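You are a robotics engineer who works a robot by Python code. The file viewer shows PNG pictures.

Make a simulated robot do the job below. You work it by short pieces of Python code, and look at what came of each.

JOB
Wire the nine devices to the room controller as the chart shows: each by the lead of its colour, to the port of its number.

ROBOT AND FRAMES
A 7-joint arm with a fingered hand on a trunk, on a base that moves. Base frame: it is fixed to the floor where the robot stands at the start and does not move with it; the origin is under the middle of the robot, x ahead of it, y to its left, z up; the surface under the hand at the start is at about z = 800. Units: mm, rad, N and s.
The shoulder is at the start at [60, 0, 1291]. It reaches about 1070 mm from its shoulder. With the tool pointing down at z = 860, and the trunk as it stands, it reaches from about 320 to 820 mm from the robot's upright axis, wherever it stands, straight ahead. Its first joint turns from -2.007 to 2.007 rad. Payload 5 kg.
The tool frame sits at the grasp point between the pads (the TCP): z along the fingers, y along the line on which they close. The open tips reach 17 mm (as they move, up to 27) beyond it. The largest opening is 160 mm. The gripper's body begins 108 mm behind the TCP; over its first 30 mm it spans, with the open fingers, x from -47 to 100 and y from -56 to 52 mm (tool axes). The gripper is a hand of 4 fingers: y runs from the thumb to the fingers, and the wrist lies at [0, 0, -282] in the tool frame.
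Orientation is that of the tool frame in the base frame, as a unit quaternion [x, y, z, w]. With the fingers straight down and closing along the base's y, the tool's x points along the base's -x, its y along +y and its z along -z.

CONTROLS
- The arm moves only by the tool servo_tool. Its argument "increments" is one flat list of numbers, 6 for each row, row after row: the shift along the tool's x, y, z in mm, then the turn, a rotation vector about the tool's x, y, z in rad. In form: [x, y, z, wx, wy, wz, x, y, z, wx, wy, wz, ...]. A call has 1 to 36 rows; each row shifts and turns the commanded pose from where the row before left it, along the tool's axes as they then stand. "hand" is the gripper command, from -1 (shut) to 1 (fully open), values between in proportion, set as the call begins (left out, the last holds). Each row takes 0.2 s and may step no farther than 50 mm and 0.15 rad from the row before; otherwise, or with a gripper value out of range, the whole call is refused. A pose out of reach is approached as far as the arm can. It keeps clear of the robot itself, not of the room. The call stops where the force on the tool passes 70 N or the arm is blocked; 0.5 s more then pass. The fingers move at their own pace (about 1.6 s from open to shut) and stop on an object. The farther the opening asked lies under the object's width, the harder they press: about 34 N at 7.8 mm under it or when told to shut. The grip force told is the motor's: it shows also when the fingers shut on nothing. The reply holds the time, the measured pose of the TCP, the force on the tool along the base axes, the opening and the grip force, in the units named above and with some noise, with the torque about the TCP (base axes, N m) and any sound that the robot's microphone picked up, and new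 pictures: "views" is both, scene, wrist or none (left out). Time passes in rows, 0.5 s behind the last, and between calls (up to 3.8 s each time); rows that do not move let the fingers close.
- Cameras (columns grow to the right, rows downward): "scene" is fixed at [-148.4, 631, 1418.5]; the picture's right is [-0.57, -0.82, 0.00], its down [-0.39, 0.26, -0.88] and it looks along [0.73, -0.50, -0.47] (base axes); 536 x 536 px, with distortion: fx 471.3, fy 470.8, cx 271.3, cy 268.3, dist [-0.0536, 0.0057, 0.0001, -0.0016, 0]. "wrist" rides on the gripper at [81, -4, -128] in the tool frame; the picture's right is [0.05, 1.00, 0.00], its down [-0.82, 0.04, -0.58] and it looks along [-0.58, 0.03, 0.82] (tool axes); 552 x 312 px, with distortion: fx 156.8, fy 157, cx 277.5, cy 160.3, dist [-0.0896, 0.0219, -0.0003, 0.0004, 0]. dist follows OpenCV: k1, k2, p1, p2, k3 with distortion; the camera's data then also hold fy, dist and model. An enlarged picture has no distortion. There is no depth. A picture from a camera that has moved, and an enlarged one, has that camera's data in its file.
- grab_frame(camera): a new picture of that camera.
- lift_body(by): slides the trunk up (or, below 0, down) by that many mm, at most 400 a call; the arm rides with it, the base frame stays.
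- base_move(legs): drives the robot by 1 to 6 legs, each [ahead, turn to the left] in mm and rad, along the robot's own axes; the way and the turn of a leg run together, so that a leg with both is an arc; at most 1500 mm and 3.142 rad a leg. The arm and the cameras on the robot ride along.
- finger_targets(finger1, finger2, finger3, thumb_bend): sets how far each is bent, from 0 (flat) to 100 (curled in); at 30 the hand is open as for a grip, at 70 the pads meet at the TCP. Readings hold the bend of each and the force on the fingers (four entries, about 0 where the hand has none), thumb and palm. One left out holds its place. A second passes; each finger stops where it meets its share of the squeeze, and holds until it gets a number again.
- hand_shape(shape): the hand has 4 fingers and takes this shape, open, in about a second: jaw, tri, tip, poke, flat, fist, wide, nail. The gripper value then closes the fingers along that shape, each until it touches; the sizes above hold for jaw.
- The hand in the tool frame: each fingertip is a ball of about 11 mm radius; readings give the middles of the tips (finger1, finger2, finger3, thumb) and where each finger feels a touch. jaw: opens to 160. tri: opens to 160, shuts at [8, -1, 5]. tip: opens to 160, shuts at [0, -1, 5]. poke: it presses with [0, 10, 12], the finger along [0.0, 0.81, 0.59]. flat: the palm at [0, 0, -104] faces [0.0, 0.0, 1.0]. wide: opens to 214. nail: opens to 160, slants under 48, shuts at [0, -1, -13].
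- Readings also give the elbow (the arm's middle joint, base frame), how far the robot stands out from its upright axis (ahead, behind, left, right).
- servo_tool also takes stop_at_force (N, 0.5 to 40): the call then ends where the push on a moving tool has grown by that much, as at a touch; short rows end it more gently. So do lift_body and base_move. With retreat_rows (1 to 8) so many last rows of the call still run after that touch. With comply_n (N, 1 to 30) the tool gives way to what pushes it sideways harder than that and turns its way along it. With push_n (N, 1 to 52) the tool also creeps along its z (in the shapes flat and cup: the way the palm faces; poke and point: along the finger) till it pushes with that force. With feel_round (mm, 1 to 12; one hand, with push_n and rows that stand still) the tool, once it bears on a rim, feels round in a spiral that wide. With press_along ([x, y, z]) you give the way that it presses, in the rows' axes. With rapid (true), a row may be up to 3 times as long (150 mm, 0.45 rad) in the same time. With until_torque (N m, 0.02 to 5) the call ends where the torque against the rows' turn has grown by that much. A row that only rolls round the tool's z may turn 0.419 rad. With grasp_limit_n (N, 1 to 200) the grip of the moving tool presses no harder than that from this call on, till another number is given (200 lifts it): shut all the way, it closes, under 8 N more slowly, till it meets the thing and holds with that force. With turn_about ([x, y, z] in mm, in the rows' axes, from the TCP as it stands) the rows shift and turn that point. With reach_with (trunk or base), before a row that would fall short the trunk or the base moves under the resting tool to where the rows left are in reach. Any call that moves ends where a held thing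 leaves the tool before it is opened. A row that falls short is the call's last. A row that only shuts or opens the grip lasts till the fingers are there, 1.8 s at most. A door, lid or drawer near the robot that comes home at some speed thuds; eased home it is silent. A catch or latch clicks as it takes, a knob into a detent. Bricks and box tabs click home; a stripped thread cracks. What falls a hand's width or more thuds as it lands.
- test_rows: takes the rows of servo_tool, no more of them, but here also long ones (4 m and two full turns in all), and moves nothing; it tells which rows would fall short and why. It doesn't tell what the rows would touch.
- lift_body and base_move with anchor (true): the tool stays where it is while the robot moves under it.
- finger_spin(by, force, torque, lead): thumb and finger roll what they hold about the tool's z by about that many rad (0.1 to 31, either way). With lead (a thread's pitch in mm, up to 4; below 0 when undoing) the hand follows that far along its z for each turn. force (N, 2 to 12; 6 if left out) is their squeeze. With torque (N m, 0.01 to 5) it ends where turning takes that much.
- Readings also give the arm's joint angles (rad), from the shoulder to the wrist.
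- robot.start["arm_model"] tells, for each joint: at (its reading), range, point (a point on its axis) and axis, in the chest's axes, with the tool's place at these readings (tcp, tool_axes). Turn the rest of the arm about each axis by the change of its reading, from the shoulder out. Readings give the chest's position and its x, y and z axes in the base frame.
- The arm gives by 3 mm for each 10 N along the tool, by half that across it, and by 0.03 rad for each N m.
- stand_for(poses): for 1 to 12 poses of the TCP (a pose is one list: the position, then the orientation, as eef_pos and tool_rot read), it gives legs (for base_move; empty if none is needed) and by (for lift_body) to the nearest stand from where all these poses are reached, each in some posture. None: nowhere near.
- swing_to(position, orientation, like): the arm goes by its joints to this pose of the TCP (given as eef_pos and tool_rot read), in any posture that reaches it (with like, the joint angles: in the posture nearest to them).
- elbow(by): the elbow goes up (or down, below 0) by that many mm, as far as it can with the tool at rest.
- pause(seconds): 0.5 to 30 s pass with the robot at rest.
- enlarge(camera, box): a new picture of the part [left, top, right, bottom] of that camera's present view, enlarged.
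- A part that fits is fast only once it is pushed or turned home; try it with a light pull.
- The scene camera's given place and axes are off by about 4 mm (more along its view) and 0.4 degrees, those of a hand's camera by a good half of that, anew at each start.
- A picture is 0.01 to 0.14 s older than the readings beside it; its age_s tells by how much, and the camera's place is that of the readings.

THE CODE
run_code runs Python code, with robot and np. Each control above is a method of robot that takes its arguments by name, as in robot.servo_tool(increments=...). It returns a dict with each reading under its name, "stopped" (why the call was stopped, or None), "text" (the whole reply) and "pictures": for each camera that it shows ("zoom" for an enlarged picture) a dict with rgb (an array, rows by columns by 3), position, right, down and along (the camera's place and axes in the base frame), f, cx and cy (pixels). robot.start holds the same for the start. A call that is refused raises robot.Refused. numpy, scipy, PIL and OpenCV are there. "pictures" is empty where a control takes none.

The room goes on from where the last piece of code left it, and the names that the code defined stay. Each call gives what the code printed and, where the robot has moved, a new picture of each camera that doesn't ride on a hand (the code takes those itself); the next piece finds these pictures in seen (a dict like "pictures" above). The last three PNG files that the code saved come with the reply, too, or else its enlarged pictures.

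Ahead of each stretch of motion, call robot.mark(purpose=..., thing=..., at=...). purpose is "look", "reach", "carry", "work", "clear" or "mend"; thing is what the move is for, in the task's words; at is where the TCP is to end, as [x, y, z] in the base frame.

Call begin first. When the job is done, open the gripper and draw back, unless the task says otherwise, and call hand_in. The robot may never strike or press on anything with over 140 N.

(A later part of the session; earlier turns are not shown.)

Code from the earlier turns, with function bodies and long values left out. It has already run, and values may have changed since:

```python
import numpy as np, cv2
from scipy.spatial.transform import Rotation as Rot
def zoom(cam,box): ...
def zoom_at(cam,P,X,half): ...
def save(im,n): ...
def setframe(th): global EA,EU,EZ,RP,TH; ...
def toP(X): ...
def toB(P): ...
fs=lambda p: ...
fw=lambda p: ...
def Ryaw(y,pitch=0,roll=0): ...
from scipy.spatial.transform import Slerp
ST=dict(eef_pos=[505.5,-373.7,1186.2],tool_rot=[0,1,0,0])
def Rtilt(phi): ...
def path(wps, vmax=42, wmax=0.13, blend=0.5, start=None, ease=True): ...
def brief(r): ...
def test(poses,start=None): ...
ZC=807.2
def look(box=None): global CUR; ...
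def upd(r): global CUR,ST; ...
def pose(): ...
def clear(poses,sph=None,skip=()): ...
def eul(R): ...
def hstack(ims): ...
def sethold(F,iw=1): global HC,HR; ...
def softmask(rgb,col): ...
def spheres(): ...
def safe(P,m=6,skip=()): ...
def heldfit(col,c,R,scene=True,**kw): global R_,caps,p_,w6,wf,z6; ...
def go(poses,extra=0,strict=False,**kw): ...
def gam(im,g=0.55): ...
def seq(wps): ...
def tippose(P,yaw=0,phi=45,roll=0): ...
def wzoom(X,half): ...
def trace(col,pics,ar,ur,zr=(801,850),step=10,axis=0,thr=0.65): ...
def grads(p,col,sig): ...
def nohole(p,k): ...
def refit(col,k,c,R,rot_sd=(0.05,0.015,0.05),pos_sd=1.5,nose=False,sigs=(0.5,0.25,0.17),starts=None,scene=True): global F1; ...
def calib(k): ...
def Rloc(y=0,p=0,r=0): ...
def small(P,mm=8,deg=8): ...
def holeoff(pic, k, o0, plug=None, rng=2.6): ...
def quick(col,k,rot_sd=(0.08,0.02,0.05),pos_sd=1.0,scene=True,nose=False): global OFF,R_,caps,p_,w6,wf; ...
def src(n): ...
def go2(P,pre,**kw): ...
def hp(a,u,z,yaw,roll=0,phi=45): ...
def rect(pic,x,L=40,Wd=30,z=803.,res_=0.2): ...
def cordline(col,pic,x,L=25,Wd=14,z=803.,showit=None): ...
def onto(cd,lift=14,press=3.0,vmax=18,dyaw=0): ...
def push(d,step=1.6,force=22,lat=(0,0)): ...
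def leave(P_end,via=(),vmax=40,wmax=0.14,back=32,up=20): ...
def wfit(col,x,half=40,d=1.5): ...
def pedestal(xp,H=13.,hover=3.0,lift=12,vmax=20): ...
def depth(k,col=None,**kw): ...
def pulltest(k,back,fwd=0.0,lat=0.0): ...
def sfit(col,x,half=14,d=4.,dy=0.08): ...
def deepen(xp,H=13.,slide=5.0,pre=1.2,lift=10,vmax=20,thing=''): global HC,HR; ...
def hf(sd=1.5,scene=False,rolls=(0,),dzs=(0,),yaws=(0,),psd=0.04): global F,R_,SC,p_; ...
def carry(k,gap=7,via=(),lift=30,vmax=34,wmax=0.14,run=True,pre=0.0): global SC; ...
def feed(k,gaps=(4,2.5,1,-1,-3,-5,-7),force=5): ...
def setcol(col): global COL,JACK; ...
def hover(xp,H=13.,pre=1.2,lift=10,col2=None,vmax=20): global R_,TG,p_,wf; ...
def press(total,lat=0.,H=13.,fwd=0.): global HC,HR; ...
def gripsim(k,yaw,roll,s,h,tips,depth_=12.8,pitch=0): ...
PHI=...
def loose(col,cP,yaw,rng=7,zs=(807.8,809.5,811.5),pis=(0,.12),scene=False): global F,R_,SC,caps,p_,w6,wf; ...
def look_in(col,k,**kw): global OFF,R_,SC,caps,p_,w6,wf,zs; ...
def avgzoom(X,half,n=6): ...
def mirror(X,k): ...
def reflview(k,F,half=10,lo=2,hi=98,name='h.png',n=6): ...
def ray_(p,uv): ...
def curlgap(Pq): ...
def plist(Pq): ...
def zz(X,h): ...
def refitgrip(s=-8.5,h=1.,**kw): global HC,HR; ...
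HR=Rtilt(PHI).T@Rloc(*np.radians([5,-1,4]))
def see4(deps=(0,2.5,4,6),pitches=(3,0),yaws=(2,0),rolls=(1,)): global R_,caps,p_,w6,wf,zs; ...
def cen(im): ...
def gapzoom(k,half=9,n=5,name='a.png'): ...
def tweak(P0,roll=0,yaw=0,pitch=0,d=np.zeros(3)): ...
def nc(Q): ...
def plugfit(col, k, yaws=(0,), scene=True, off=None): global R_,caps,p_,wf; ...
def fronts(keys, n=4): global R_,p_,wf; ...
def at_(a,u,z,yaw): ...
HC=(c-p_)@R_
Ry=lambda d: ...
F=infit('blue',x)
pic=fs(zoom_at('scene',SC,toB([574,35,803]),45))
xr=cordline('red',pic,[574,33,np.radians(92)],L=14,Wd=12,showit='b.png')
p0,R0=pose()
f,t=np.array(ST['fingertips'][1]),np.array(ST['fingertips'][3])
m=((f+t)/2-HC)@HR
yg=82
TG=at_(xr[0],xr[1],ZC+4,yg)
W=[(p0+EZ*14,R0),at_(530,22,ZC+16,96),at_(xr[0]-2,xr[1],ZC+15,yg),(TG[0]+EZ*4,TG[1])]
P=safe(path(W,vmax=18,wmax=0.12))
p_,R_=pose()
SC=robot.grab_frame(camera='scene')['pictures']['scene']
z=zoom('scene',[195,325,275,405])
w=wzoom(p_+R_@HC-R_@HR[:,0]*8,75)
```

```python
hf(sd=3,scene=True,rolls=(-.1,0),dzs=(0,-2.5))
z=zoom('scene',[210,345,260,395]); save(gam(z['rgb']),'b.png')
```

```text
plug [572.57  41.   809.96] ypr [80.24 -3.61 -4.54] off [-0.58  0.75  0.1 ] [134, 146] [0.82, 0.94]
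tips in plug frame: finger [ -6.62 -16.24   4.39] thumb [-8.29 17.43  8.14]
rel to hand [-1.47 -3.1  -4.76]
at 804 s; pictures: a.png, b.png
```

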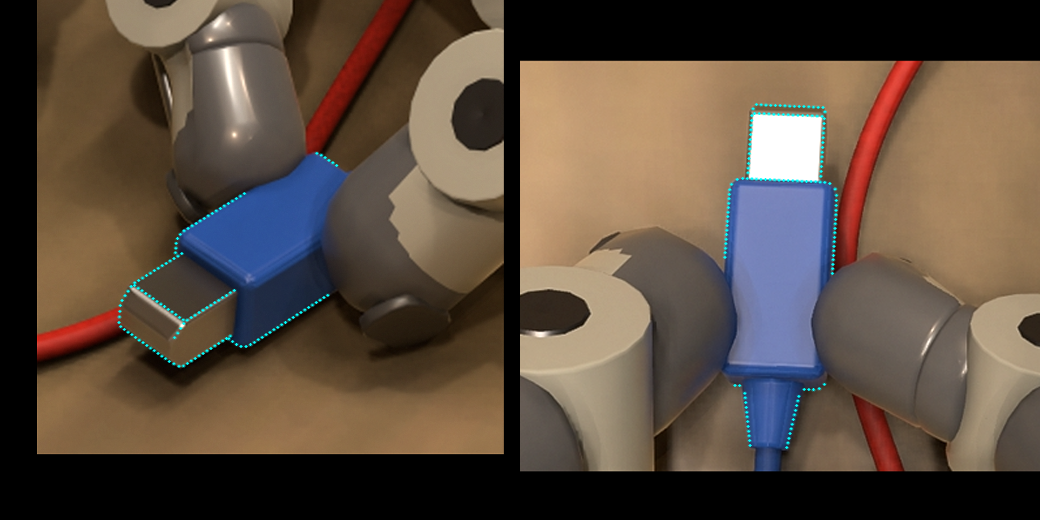

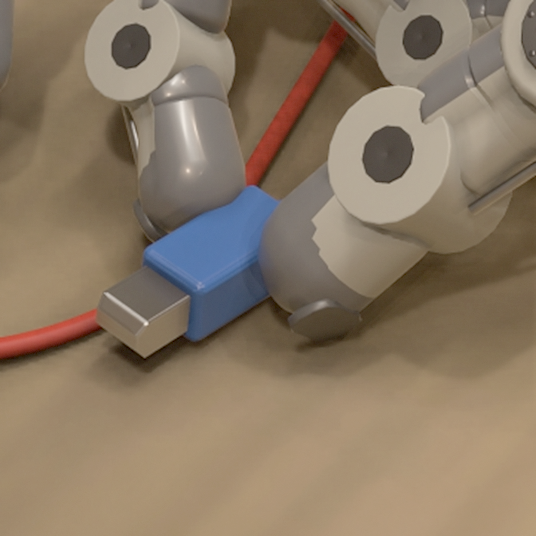

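```python
wf=look(); p_,R_=pose(); w=fw(wzoom(toB([580,10,803]),130))
im,s_,y_=rect(w,np.array([580,15,np.pi/2]),L=75,Wd=50,z=803.,res_=0.2)
mk=softmask(cv2.GaussianBlur(im,(0,0),1.0),'red')>0.5; pts=[]
for i in range(0,len(s_),20):
    j=np.nonzero(mk[i])[0]
    if len(j)>8: pts.append((580-(y_[j[0]]+y_[j[-1]])/2,15+s_[i],(j[-1]-j[0])*0.2))
pts=np.array(pts); print(pts.round(1)); save(im,'b.png')
```

```text
[[608.8  90.    5.2]
 [605.2  86.    4.8]
 [601.8  82.    4.4]
 [598.8  78.    4.4]
 [596.2  74.    4.4]
 [593.7  70.    3.8]
 [591.5  66.    3.8]
 [589.5  62.    3.8]
 [587.9  58.    3.8]
 [586.5  54.    3.4]
 [585.4  50.    3.2]
 [584.6  46.    2.8]
 [586.1  18.    3.4]
 [586.9  14.    3.4]
 [587.9  10.    3.4]
 [588.8   6.    3.6]
 [589.7   2.    3.4]
 [590.6  -2.    3.6]
 [591.6  -6.    3.6]
 [592.5 -10.    3.8]
 [593.4 -14.    3.6]
 [594.3 -18.    3.8]]
at 804 s; pictures: b.png
```

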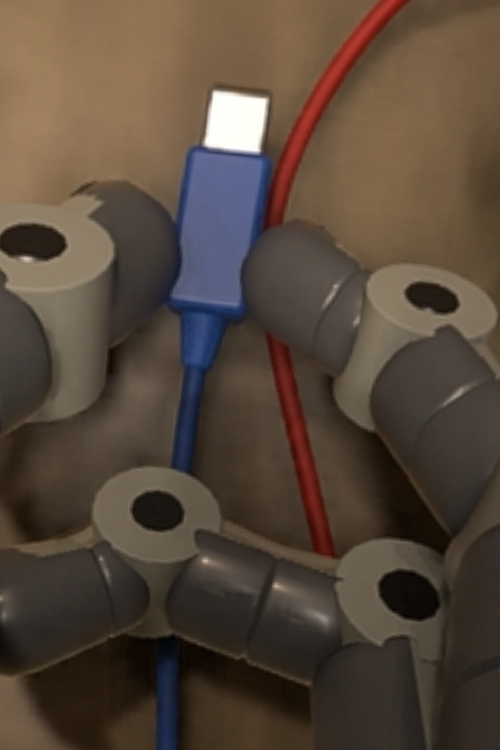

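```python
p0,R0=pose(); y0=eul(R0@HR)[0]
f,t=np.array(ST['fingertips'][1]),np.array(ST['fingertips'][3]); pm=(f+t)/2
R1=Ryaw(np.radians(66.5),0,np.radians(2.5))@Rtilt(PHI); print(eul(R1@HR))
pin0=toP(p0+R0@pm); print(pin0)
p1=toB([585.0,20,pin0[2]+8.5])-R1@pm
Rm=Slerp([0,1],Rot.from_matrix([R0,R1]))
P=safe(path([(p0+EZ*12,Rm(0.05).as_matrix()),(p1+EZ*4,Rm(0.95).as_matrix()),(p1,R1)],vmax=9,wmax=0.1),m=2); print(len(P))
robot.mark(purpose='mend',thing='blue plug',at=[float(v) for v in p1-EZ*8])
r=go2(P,EZ*2.0); hf(scene=True,rolls=(-.05,0,.05))
def redpts(u0=15):
    w=fw(wzoom(toB([585,u0,803]),120)); im,s_,y_=rect(w,np.array([585,u0,np.pi/2]),L=65,Wd=40,z=803.,res_=0.2)
    mk=softmask(cv2.GaussianBlur(im,(0,0),1.0),'red')>0.5; pts=[]
    for i in range(0,len(s_),20):
        j=np.nonzero(mk[i])[0]
        if len(j)>8: pts.append((585-(y_[j[0]]+y_[j[-1]])/2,u0+s_[i],(j[-1]-j[0])*0.2))
    save(im,'b.png'); return np.array(pts)
pts=redpts(); print(pts.round(1)); p_,R_=pose(); print('pinch',toP(p_+R_@pm))
```

```text
[64.9  -3.04 -2.26]
[570.75  32.72 815.57]
{'table': (5.3, 'thtip', 0)}
6
t 806.1 stop None P [584.99  14.36 826.83] F [-0.1   0.49  0.  ] w 65.1 g 9.3 bend [48.0, 68.0, 100.0, 69.0] ff [0.0, 8.9, 0.0, 0.0, 9.0, 0.0]
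  tips [[30.0, 55.2, 7.0], [0.3, 13.8, 7.5], [-30.3, -25.3, -53.3], [0.2, -19.3, 5.8]] q [-0.75, 1.347, 0.443, 1.435, -0.642, -0.244, 1.541] elb [ 409.57 -382.74 1346.1 ] ch [211.4, -455.0, 1294.4]
   {'touch': [None, [-1.2, 6.9, 7.4], None, [-0.5, -10.6, 8.3]], "joints allow a turn about the tool's z of": [3.84, -5.411], 'stops so far': '1, the hardest at 76 N'}
plug [587.51  27.17 817.45] ypr [65.18 -4.87 -4.64] off [-1.09  0.78  0.84] [131, 148] [0.71, 0.9]
tips in plug frame: finger [ -6.21 -15.62   3.91] thumb [-8.1  17.08  8.99]
rel to hand [-1.27 -5.41 -6.54]
[[601.7  80.    4.6]
 [598.7  76.    4.6]
 [595.9  72.    4.2]
 [593.3  68.    4.2]
 [590.9  64.    4.2]
 [588.9  60.    3.8]
 [587.   56.    3.6]
 [585.6  52.    3.6]
 [584.4  48.    3.6]
 [583.5  44.    3.4]
 [582.4  40.    2. ]
 [587.    8.    3.6]
 [588.    4.    3.6]
 [588.8  -0.    3.6]
 [590.   -4.    3.6]
 [590.9  -8.    3.8]
 [591.8 -12.    3.6]
 [592.8 -16.    3.6]
 [593.8 -20.    3.6]
 [594.8 -24.    3.6]
 [595.9 -28.    3.4]
 [597.  -32.    3.6]
 [598.1 -36.    3.8]]
pinch [584.54  19.59 822.48]
at 806 s; pictures: scene, a.png, b.png
```

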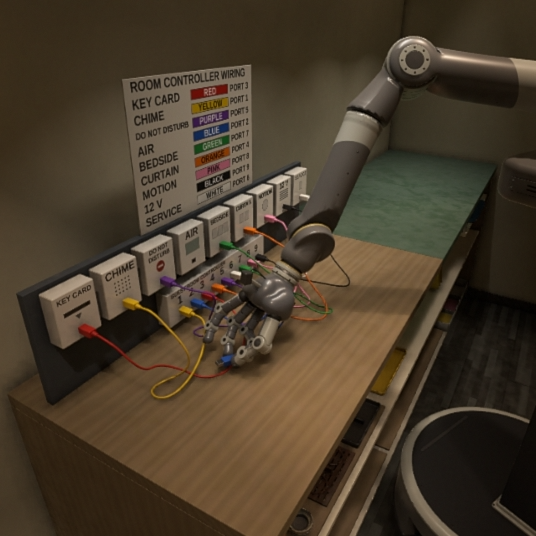

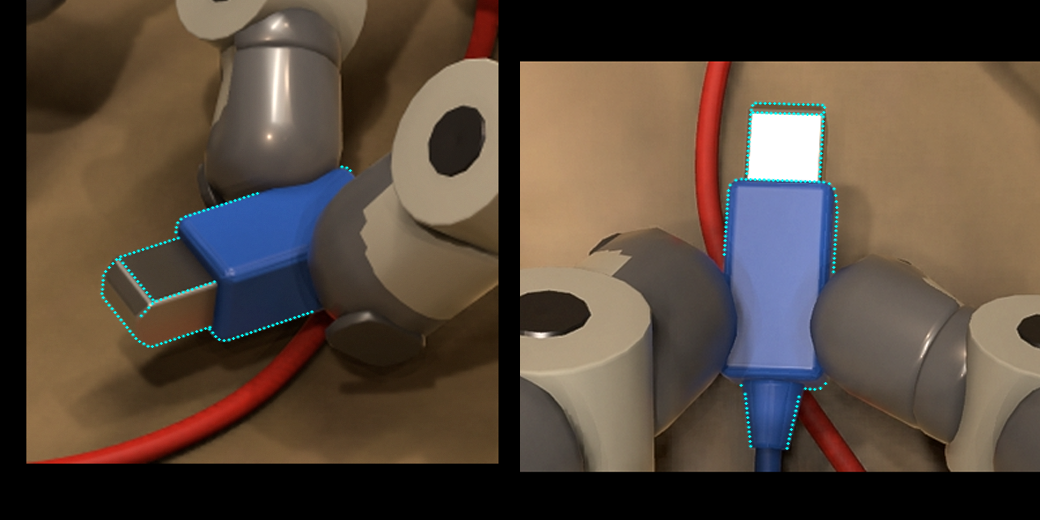

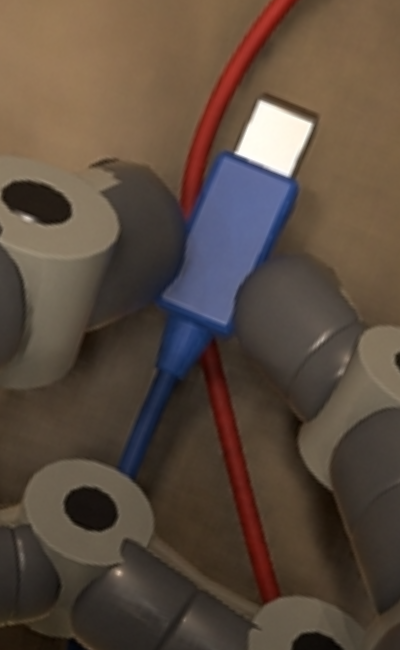

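```python
robot.mark(purpose='work',thing='blue plug',at=[float(v) for v in pose()[0]-EZ*8])
r=press(10.5,lat=0.,H=4.); hf(sd=3,scene=True,rolls=(-.1,0,.1),dzs=(0,-2.5))
```

```text
t 807.3 stop None P [587.44  14.98 819.62] F [-1.04  0.6   4.6 ] w 65.3 g 9.8 bend [48.0, 68.0, 100.0, 69.0] ff [0.0, 8.2, 0.0, 0.1, 11.5, 0.1]
  tips [[30.0, 55.2, 7.0], [0.3, 13.8, 7.5], [-30.3, -25.3, -53.3], [0.9, -19.9, 5.4]] q [-0.752, 1.367, 0.442, 1.415, -0.66, -0.251, 1.553] elb [ 411.57 -379.92 1341.5 ] ch [211.9, -455.1, 1294.1]
   {'touch': [None, [0.2, 6.4, 7.4], None, [-1.8, -12.9, 11.3]], "joints allow a turn about the tool's z of": [3.84, -5.236], 'stops so far': '1, the hardest at 76 N'}
pads [ -6.66 -15.25   2.07] [-8.56 18.33  5.09]
plug [589.79  27.17 814.25] ypr [65.23 -7.49 -3.07] off [-1.56 -0.62  0.93] [135, 152] [0.28, 0.86]
tips in plug frame: finger [ -7.34 -15.3    0.77] thumb [-8.75 18.06  5.85]
rel to hand [-1.07 -7.69 -5.05]
at 809 s; pictures: scene, a.png
```

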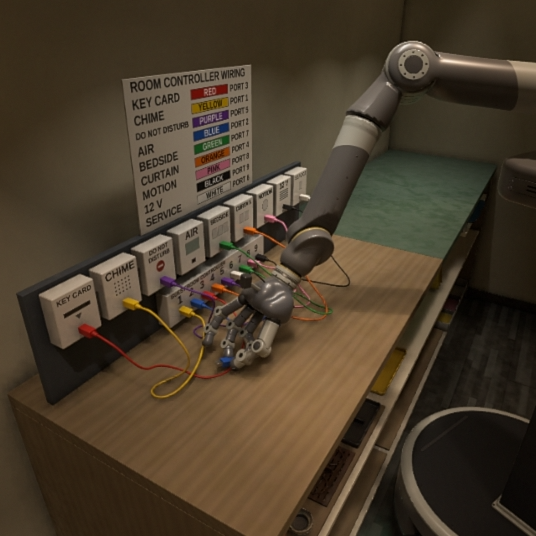

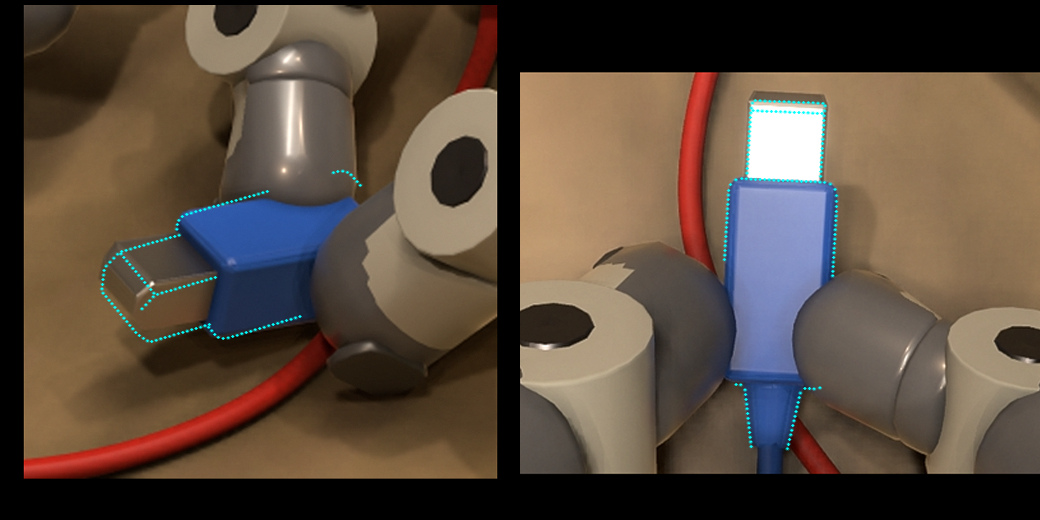

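```python
def hfp(pitches=(0,),dzs=(0,),rolls=(0,),yaws=(0,),sd=3):
    global F,p_,R_,SC
    look(); p_,R_=pose(); SC=robot.grab_frame(camera='scene')['pictures']['scene']; Rg=R_@HR
    st=[np.r_[0,0,dz,a,pi_,b] for a in rolls for dz in dzs for b in yaws for pi_ in pitches]
    F=heldfit(COL,p_+R_@HC,Rg,scene=True,pos_sd=sd,rot_sd=(0.2,0.2,0.2),sigs=(1.5,1.0,.6,.3,.17),starts=st); sethold(F)
    print('rel to hand',eul(Ryaw(0)@Rtilt(PHI)@HR))
hfp(pitches=(-.25,-.15,0,.15,.25),dzs=(0,-2.5))
```

```text
plug [590.19  27.9  813.66] ypr [ 65.92 -13.74  -2.74] off [-1.58  0.14 -0.22] [130, 157] [0.54, 0.86]
tips in plug frame: finger [ -7.67 -15.28   1.31] thumb [-8.32 18.12  6.22]
rel to hand [ -0.14 -13.92  -4.75]
at 810 s; pictures: a.png
```

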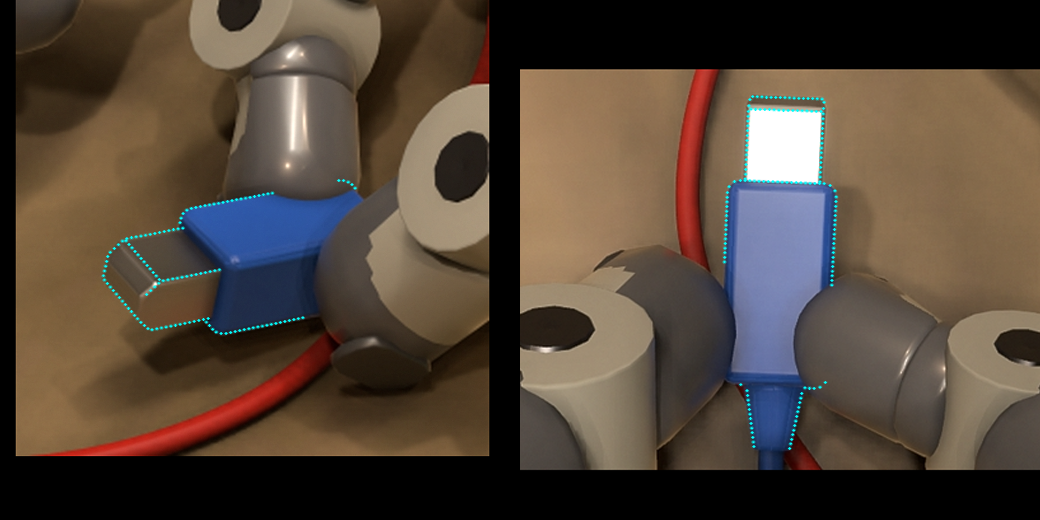

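```python
r=upd(robot.pause(seconds=0.5)); brief(r); hfp(pitches=(-.1,0,.1),dzs=(0,-2.5),rolls=(-.15,0,.15))
z=zoom('scene',[210,340,260,390]); save(gam(z['rgb']),'b.png')
```

```text
t 810.2 stop None P [587.75  14.63 819.61] F [-1.54  0.72  4.6 ] w 65.0 g 9.6 bend [48.0, 70.0, 100.0, 69.0] ff [0.0, 8.5, 0.0, 0.0, 10.8, 0.0]
  tips [[30.0, 55.2, 7.0], [-0.2, 10.6, 5.9], [-30.3, -25.3, -53.3], [0.4, -19.5, 6.9]] q [-0.75, 1.367, 0.443, 1.414, -0.663, -0.246, 1.553] elb [ 413.41 -382.12 1334.7 ] ch [211.8, -455.3, 1294.0]
   {'mean force': [-0.49, 0.38, 4.94], 'touch': [None, [-0.3, 7.4, 6.6], None, [-1.9, -13.1, 11.0]], 'stops so far': '1, the hardest at 76 N'}
plug [589.91  28.25 814.07] ypr [ 65.93 -13.63  -2.43] off [-1.79  0.66 -0.17] [123, 148] [0.56, 0.89]
tips in plug frame: finger [ -8.9  -12.19   2.34] thumb [-7.94 17.86  4.13]
rel to hand [ -0.14 -13.82  -4.41]
at 810 s; pictures: scene, a.png, b.png
```

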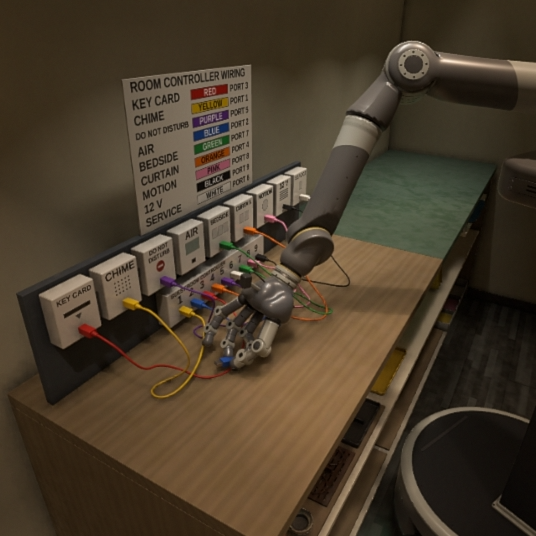

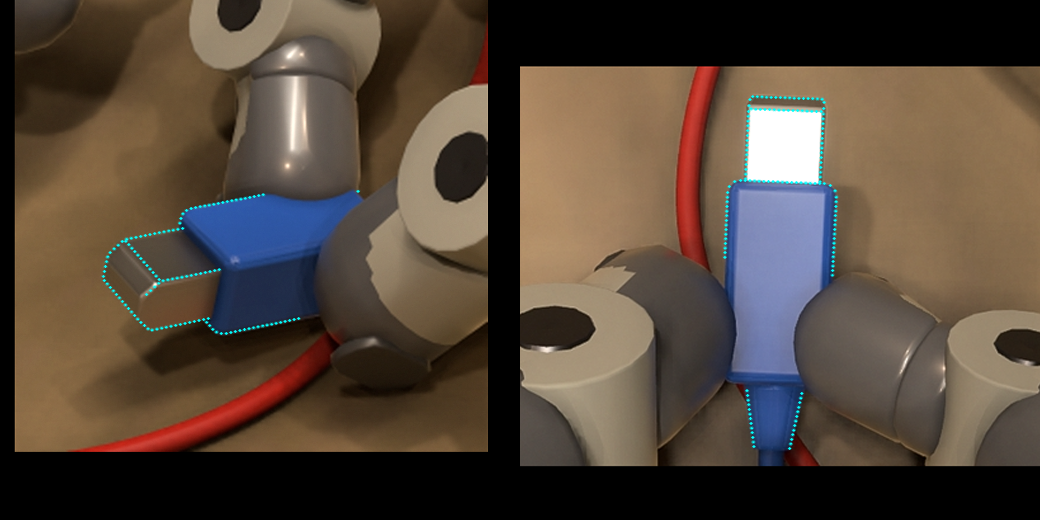

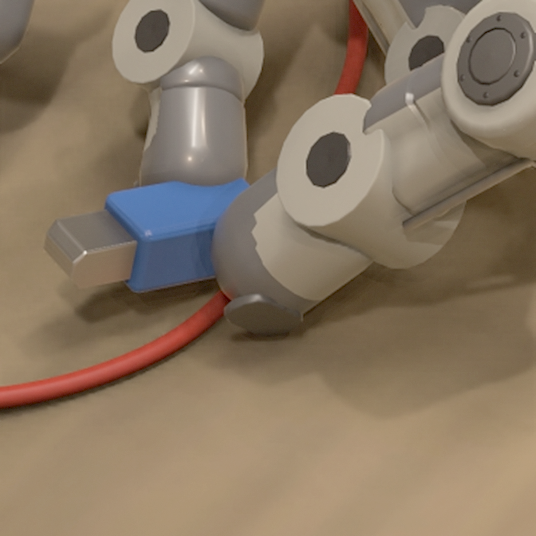

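```python
pts=redpts(); p_,R_=pose(); f,t=np.array(ST['fingertips'][1]),np.array(ST['fingertips'][3]); pm=(f+t)/2
k=pts[(pts[:,2]>3.2)&(pts[:,1]<56)]; cf=np.polyfit(k[:,1],k[:,0],3)
us=np.arange(0,45,4.); C=toB(np.c_[np.polyval(cf,us),us,np.full(len(us),803.)]); c=p_+R_@HC; R=R_@HR
print(np.c_[np.polyval(cf,us),us,(C-c)@R].round(1)); print('pinch',toP(p_+R_@pm),'plug',toP(c))
print('finger',toP(p_+R_@f),'thumb',toP(p_+R_@t))
```

```text
[[586.2   0.  -29.3  -6.   -4.7]
 [585.2   4.  -26.2  -3.4  -5.4]
 [584.2   8.  -23.   -0.9  -6. ]
 [583.3  12.  -19.8   1.6  -6.7]
 [582.6  16.  -16.5   3.9  -7.4]
 [582.1  20.  -13.2   6.1  -8.1]
 [581.7  24.   -9.8   8.1  -8.9]
 [581.4  28.   -6.4  10.   -9.6]
 [581.4  32.   -2.8  11.6 -10.4]
 [581.6  36.    0.8  13.1 -11.2]
 [582.   40.    4.5  14.4 -12.1]
 [582.7  44.    8.3  15.5 -12.9]]
pinch [585.36  20.67 815.29] plug [591.71  27.6  814.24]
finger [598.94  14.16 814.93] thumb [571.78  27.18 815.65]
at 810 s; pictures: b.png
```

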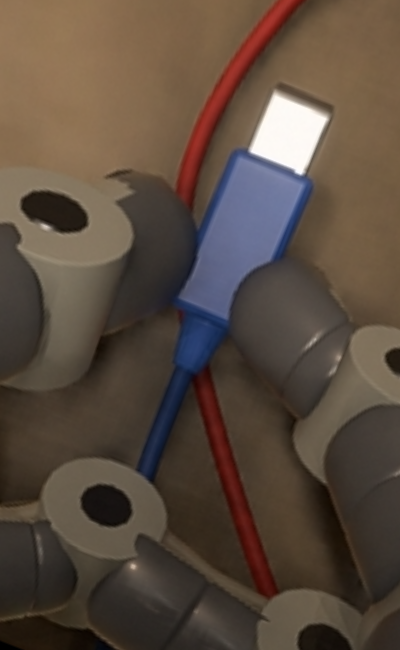

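```python
p0,R0=pose(); L=(R0@HR)[:,1].copy(); L[2]=0; L/=np.linalg.norm(L)
robot.mark(purpose='mend',thing='blue plug',at=[float(v) for v in p0+L*7])
r=go([(p0+EZ*h+L*l,R0) for h,l in((4.5,0),(7.5,3),(7.5,7),(4.5,7.2),(2,7.2),(0,7.2),(-1,7.2))],extra=2)
hfp(pitches=(-.05,.1,.25),dzs=(0,),rolls=(-.1,0,.15))
pts=redpts(); p_,R_=pose(); k=pts[(pts[:,2]>3.2)&(pts[:,1]<60)]; cf=np.polyfit(k[:,1],k[:,0],3)
us=np.arange(8,45,4.); C=toB(np.c_[np.polyval(cf,us),us,np.full(len(us),803.)]); print(((C-p_-R_@HC)@(R_@HR)).round(1))
```

```text
t 812.1 stop None P [578.26  17.49 818.38] F [-2.26 -0.81  6.3 ] w 64.9 g 11.9 bend [48.0, 70.0, 100.0, 69.0] ff [0.0, 8.5, 0.1, 0.0, 15.6, 0.1]
  tips [[30.0, 55.2, 7.0], [0.7, 11.4, 5.7], [-30.3, -25.3, -53.3], [0.4, -19.5, 6.9]] q [-0.761, 1.363, 0.438, 1.426, -0.635, -0.264, 1.546] elb [ 407.45 -375.99 1339.8 ] ch [211.6, -455.6, 1294.0]
   {'mean force': [-1.24, -1.41, 7.46], 'touch': [None, [0.4, 7.4, 6.1], None, [-2.7, -14.6, 13.1]], "joints allow a turn about the tool's z of": [3.84, -5.061], 'stops so far': '1, the hardest at 76 N'}
plug [582.84  31.32 813.69] ypr [ 66.02 -14.33  -1.6 ] off [0.6  0.66 1.09] [125, 153] [0.57, 0.88]
tips in plug frame: finger [ -8.25 -13.03   3.63] thumb [-7.99 17.88  4.51]
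rel to hand [ -0.17 -14.38  -3.78]
[[-18.9 -17.2  -5.6]
 [-15.6 -15.1  -6.3]
 [-12.3 -12.9  -7.1]
 [ -9.  -10.7  -7.9]
 [ -5.7  -8.5  -8.7]
 [ -2.4  -6.3  -9.5]
 [  0.9  -4.1 -10.3]
 [  4.2  -1.9 -11. ]
 [  7.5   0.3 -11.8]
 [ 10.8   2.5 -12.6]]
at 812 s; pictures: scene, a.png, b.png
```

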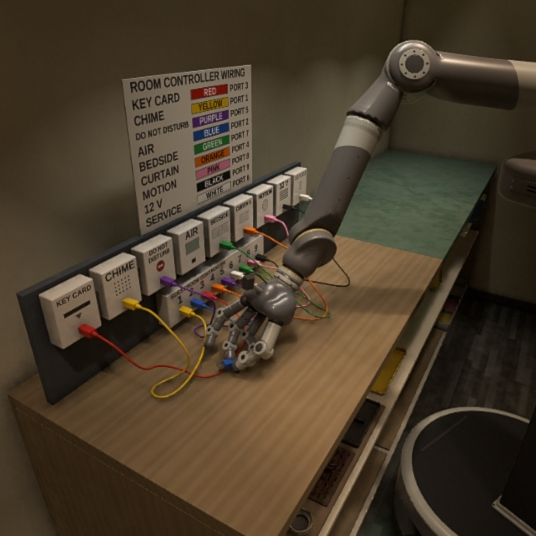

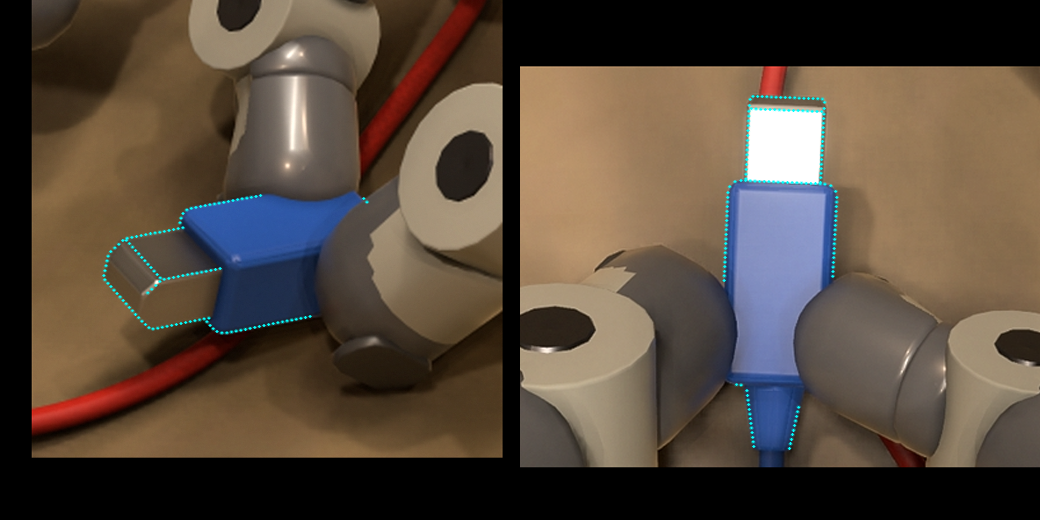

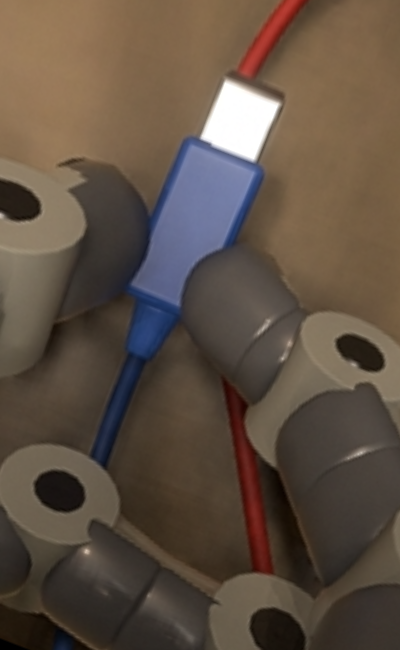

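```python
SC=robot.grab_frame(camera='scene')['pictures']['scene']
pic=fs(zoom_at('scene',SC,toB([322,-50,801]),70))
im,s_,y_=rect(pic,np.array([322,-50,np.pi/2]),L=55,Wd=30,z=801.3,res_=0.2); save(hstack([gam(pic['rgb']),gam(im[:520])]),'b.png')
g=cv2.GaussianBlur(im.astype(float).mean(2),(0,0),1.5)
for i in (30,150,275,400,520):
    pr=g[i-20:i+20].mean(0); d_=np.gradient(pr); j=np.argsort(-abs(d_))[0]; print(round(-50+s_[i]),round(322-y_[j],1),d_[j].round(1),pr[::15].round())
f,t=np.array(ST['fingertips'][1]),np.array(ST['fingertips'][3]); m=((f+t)/2-HC)@HR; pt=HC+HR[:,0]*m[0]
def hpose(a,u,z,yaw,roll):
    R1=Ryaw(np.radians(yaw),0,np.radians(roll))@Rtilt(PHI); return toB([a,u,z])-R1@pt,R1
p0,R0=pose()
W=[(p0+EZ*14,R0),hpose(520,5,ZC+17,72,0),hpose(350,-45,ZC+17,88,-11),hpose(324,-50,ZC+10,90,-13)]
P=safe(path(W,vmax=28,wmax=0.12),m=2); test(P); print(eul(P[-1][1]@HR))
```

```text
-1 322.4 7.7 [ 17.  17.  18.  18.  18.  19.  19.  20.  48.  50.  54. 106. 106. 107. 108. 109. 109. 105. 103. 105.]
-25 314.6 8.1 [  8.   7.   8.   8.   8.   8.   9.   9.  48.  48.  55. 108. 108. 109. 109. 109. 108. 105. 106. 108.]
-50 322.4 7.9 [ 39.  37.  37.  38.  37.  38.  36.  39.  48.  47.  55. 111. 111. 111. 110. 109. 106. 104. 108. 110.]
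-75 322.6 8.2 [ 41.  56.  56.  57.  57.  57.  57.  57.  48.  45.  54. 112. 112. 111. 109. 107. 103. 103. 107. 109.]
-99 322.6 8.0 [ 38.  54.  54.  55.  56.  55.  55.  55.  48.  45.  51. 109. 107. 105. 105. 103. 104. 107. 110. 111.]
{'table': (4.2, 'thtip', 10)}
12 every row is in reach
fingertips at the last pose, as now bent (base frame): [[351.0, 134.0, 852.0], [327.0, 98.0, 823.0], [317.0, 24.0, 835.0], [300.0, 85.0, 816.0]]
[ 93.13 -14.05 -17.19]
at 812 s; pictures: scene, b.png
```

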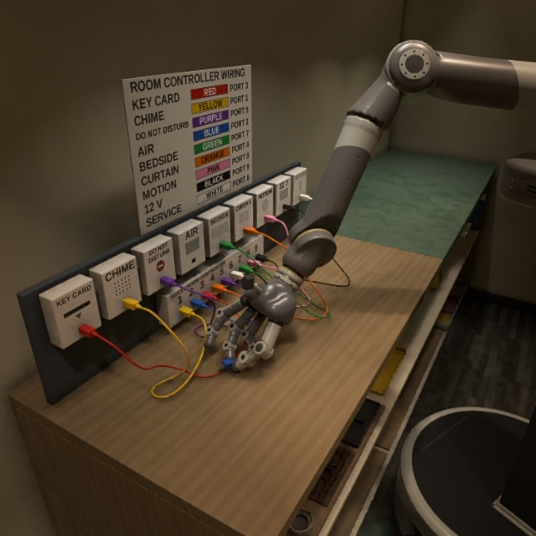

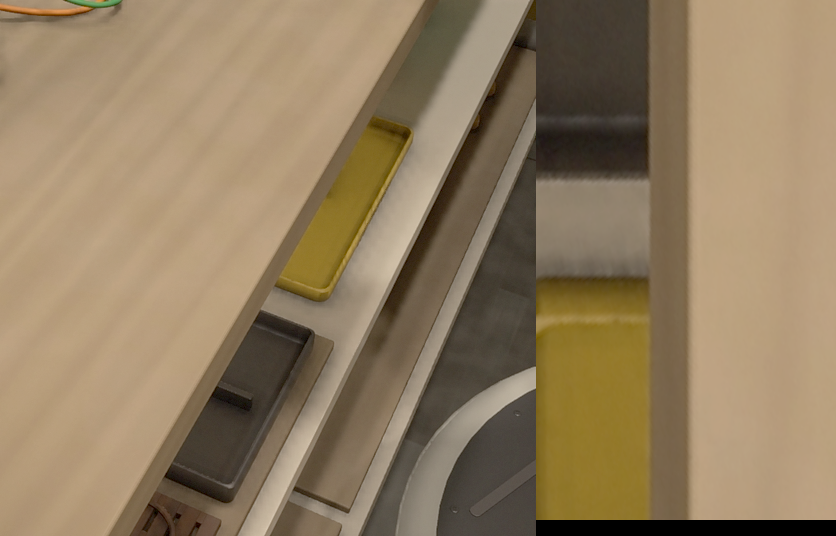

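```python
z=zoom('scene',[165,280,275,390]); save(gam(z['rgb']),'b.png'); wf=look(); save(cv2.resize(wf['rgb'],None,fx=2,fy=2,interpolation=cv2.INTER_CUBIC),'w.png')
```

```text
at 812 s; pictures: b.png, w.png
```

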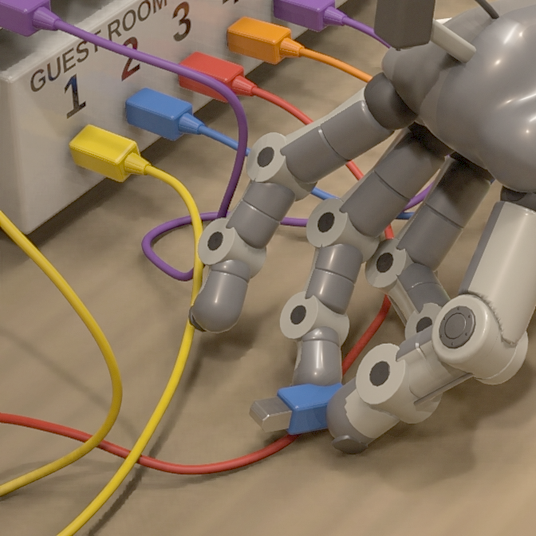

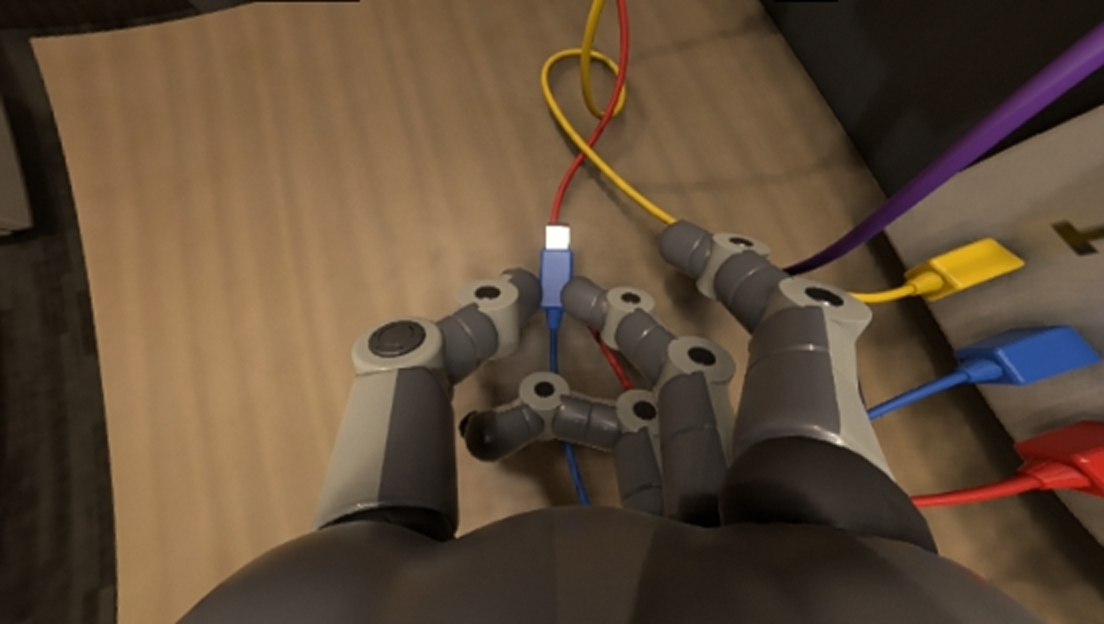

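```python
p0,R0=pose()
W=[(p0+EZ*14-EA*3,R0),hpose(515,-10,ZC+19,74,0),hpose(375,-115,ZC+20,87,-9)]
P=safe(path(W,vmax=28,wmax=0.12),m=2); assert test(P+[hpose(324,-135,ZC+10,90,-13),hpose(322,-135,ZC-3,90,-13)])['text'].startswith('every row')
robot.mark(purpose='mend',thing='blue plug',at=[float(v) for v in hpose(322,-135,ZC,90,-13)[0]])
r=go2(P,EZ*3.0); hfp(pitches=(-.1,0,.1),rolls=(-.1,0,.1))
z=zoom('scene',[190,230,380,420]); save(gam(z['rgb']),'b.png'); save(cv2.resize(wf['rgb'],None,fx=2,fy=2,interpolation=cv2.INTER_CUBIC),'w.png')
```

```text
{'table': (11.4, 'thtip', 0)}
13 every row is in reach
fingertips at the last pose, as now bent (base frame): [[385.0, 56.0, 839.0], [361.0, 20.0, 810.0], [351.0, -54.0, 822.0], [333.0, 7.0, 803.0]]
t 814.9 stop None P [ 377.08 -119.85  837.29] F [ 0.24 -0.67  0.4 ] w 64.9 g 8.1 bend [48.0, 70.0, 100.0, 69.0] ff [0.0, 8.5, 0.0, 0.0, 8.5, 0.0]
  tips [[30.0, 55.2, 7.0], [0.7, 11.4, 5.7], [-30.3, -25.3, -53.3], [0.4, -19.5, 6.9]] q [-0.815, 1.131, 0.213, 2.169, -0.36, -0.902, 1.239] elb [ 386.85 -375.36 1422.8 ] ch [212.2, -455.0, 1291.9]
   {'touch': [None, [-1.1, 6.4, 6.6], None, [-0.1, -9.1, 6.1]], "joints allow a turn about the tool's z of": [4.014, -3.316], 'stops so far': '1, the hardest at 76 N'}
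plug [ 375.62 -105.23  832.78] ypr [ 89.28 -13.73 -12.8 ] off [-1.72  1.1   0.77] [101, 154] [0.63, 0.94]
tips in plug frame: finger [ -8.39 -12.9    2.97] thumb [-7.95 18.02  3.52]
rel to hand [  0.16 -14.28  -3.26]
at 815 s; pictures: scene, a.png, b.png, w.png
```

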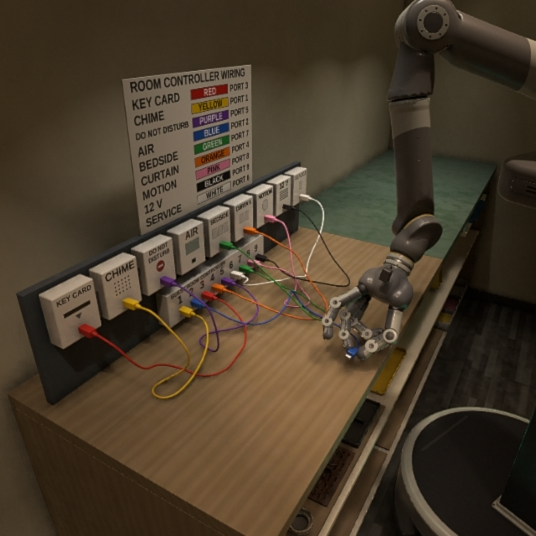

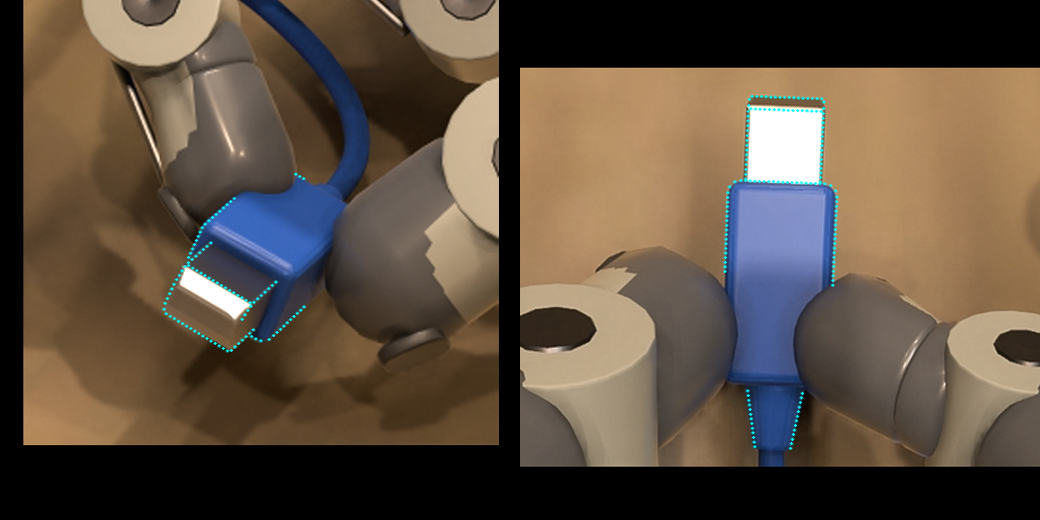

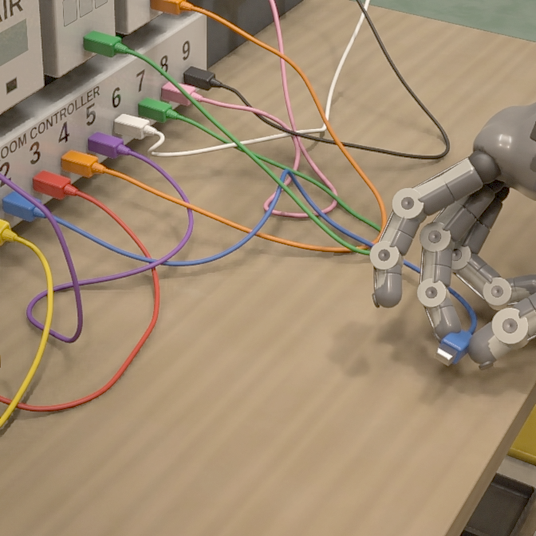

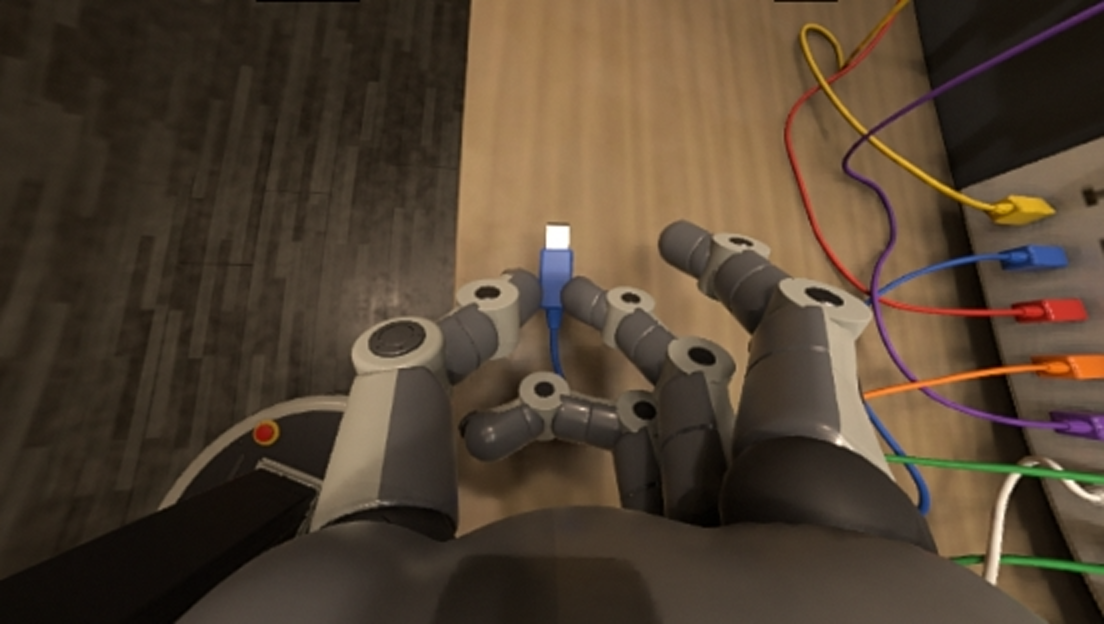

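```python
def edgea(u0):
    w=fw(wzoom(toB([322,u0,801]),90)); im,s_,y_=rect(w,np.array([322,u0,np.pi/2]),L=30,Wd=15,z=801.3,res_=0.2)
    g=cv2.GaussianBlur(im.astype(float).mean(2),(0,0),1.5); out=[]
    for i in (30,90,150,210,270):
        pr=g[i-20:i+20].mean(0); d_=np.gradient(pr); j=np.argmax(d_); out.append((round(u0+s_[i]),round(322-y_[j],1),d_[j].round(1)))
    print(out); return np.median([o[1] for o in out])
ae=edgea(-70)
f,t=np.array(ST['fingertips'][1]),np.array(ST['fingertips'][3]); m=((f+t)/2-HC)@HR; pt=HC+HR[:,0]*m[0]
# the middle of the plug's underside, not its axis, is to lie over the edge
ab=ae+0.5-6.5*np.sin(np.radians(16.5)); print(ab)
W=[hpose(ab+4,-130,ZC+17,89.5,-13),hpose(ab,-131,ZC+6,89.5,-13)]
P=path(W,vmax=18,wmax=0.1); clear(P,spheres()); print(len(P))
r=go(P); hfp(pitches=(0,),rolls=(0,),sd=1.5); p_,R_=pose(); b=p_+R_@(pt-HR[:,2]*6.5); print('underside',toP(b)); ae2=edgea(-70)
```

```text
[(-46, np.float64(324.2), np.float64(13.4)), (-58, np.float64(324.4), np.float64(12.2)), (-70, np.float64(324.4), np.float64(10.7)), (-82, np.float64(324.4), np.float64(7.7)), (-94, np.float64(324.6), np.float64(7.0))]
323.0539002594245
{'table': (1.1, 'thtip', 5)}
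6
t 816.4 stop None P [ 322.24 -136.18  822.24] F [-0.89 -0.24 -0.7 ] w 64.9 g 8.6 bend [48.0, 70.0, 100.0, 69.0] ff [0.0, 8.5, 0.0, 0.0, 8.5, 0.0]
  tips [[30.0, 55.2, 7.0], [0.7, 11.4, 5.7], [-30.3, -25.3, -53.3], [0.4, -19.5, 6.9]] q [-0.855, 1.213, 0.204, 2.258, -0.204, -1.115, 1.115] elb [ 388.24 -356.23 1393.9 ] ch [212.0, -455.1, 1296.2]
   {'touch': [None, [0.2, 6.5, 5.7], None, [-0.4, -8.8, 6.3]], "joints allow a turn about the tool's z of": [3.491, -2.793], 'stops so far': '1, the hardest at 76 N'}
plug [ 321.3  -124.26  817.95] ypr [ 91.09  -8.37 -17.51] off [-1.08 -1.59  1.88] [109, 148] [0.7, 0.95]
tips in plug frame: finger [ -8.42 -13.04   2.74] thumb [-8.13 17.85  4.14]
rel to hand [-0.35 -8.29 -4.66]
underside [ 324.49 -129.6   808.94]
[(-46, np.float64(322.6), np.float64(9.9)), (-58, np.float64(322.6), np.float64(9.7)), (-70, np.float64(322.6), np.float64(9.5)), (-82, np.float64(322.8), np.float64(6.8)), (-94, np.float64(320.0), np.float64(35.9))]
at 817 s; pictures: scene, a.png
```

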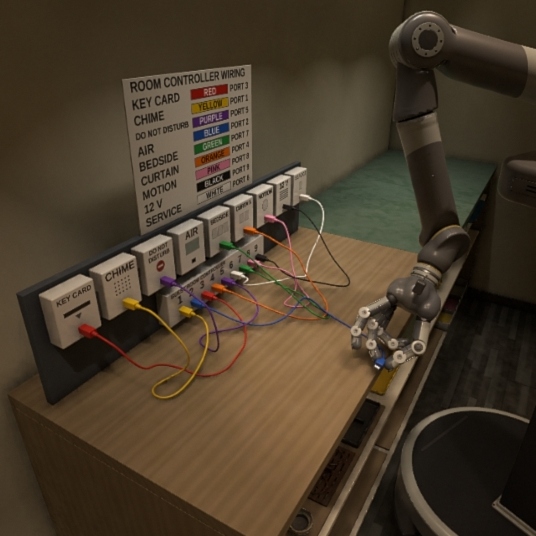

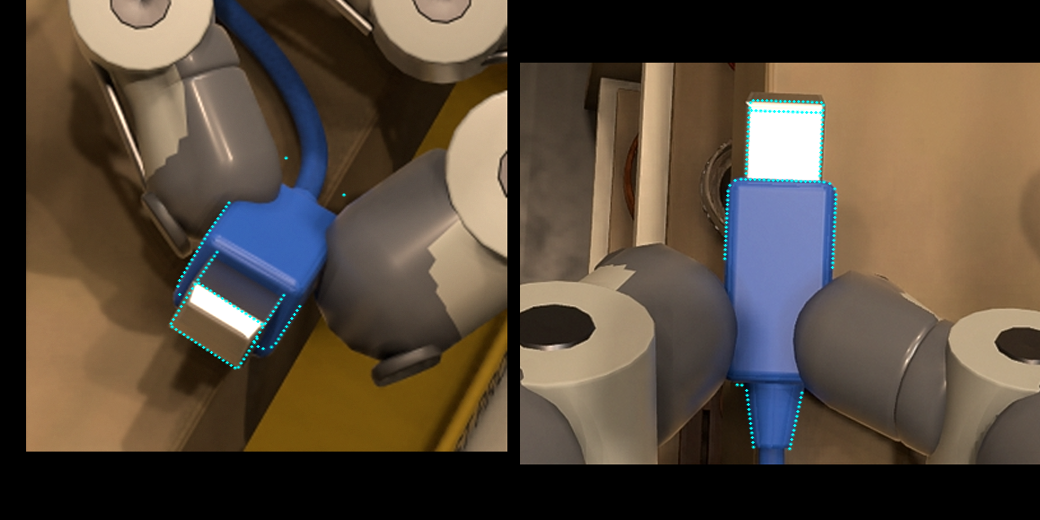

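```python
p0,R0=pose()
robot.mark(purpose='work',thing='blue plug',at=[float(v) for v in p0-EZ*10])
r=go([(p0-EA*l-EZ*h,R0) for l,h in((1.0,3.5),(1.4,6.5),(1.4,9),(1.4,11),(1.4,12.5))],extra=2)
hfp(pitches=(-.1,0,.15),rolls=(-.1,0,.15),dzs=(0,2.5))
```

```text
t 818.2 stop stopped in row 7: the held thing left the tool; the commanded pose is now the measured one P [ 320.64 -134.4   815.08] F [ 1.17 -0.33  2.2 ] w 58.9 g 2.7 bend [48.0, 66.0, 100.0, 70.0] ff [0.0, 3.3, 0.0, 0.1, 1.5, 0.0]
  tips [[30.0, 55.2, 7.0], [-0.6, 18.1, 8.8], [-30.3, -25.3, -53.3], [0.4, -12.5, 4.1]] q [-0.85, 1.241, 0.208, 2.246, -0.197, -1.138, 1.101] elb [ 393.7  -358.25 1385.  ] ch [211.7, -455.3, 1296.0]
   {'mean force': [-0.59, -0.91, 12.22], 'touch': [None, [-3.5, 14.1, 15.0], None, [-0.3, -5.1, 7.0]], "joints allow a turn about the tool's z of": [3.491, -2.793], 'stops so far': '1, the hardest at 76 N', 'stopped in row 7': 'the held thing left the tool; the commanded pose is now the measured one'}
Traceback (most recent call last):
  File "code523", line 3, in <module>
    r=go([(p0-EA*l-EZ*h,R0) for l,h in((1.0,3.5),(1.4,6.5),(1.4,9),(1.4,11),(1.4,12.5))],extra=2)
  File "code63", line 7, in go
    if 'as much as was asked' not in r['stopped']: raise RuntimeError('STOPPED: '+r['stopped'])
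                                                   ^^^^^^^^^^^^^^^^^^^^^^^^^^^^^^^^^^^^^^^^^^^^
RuntimeError: STOPPED: stopped in row 7: the held thing left the tool; the commanded pose is now the measured one
at 818 s; pictures: scene
```

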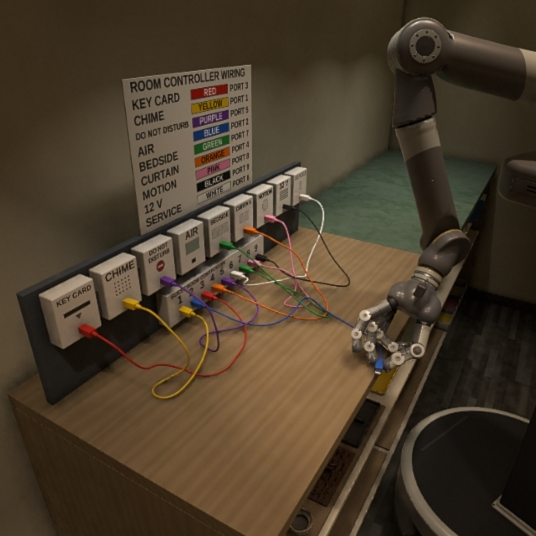

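```python
wf=look(); p_,R_=pose(); SC=robot.grab_frame(camera='scene')['pictures']['scene']
c=p_+R_@HC; z=zoom_at('scene',SC,c,30); w=wzoom(c,70); save(hstack([gam(z['rgb']),w['rgb']]),'b.png')
```

```text
at 818 s; pictures: b.png
```

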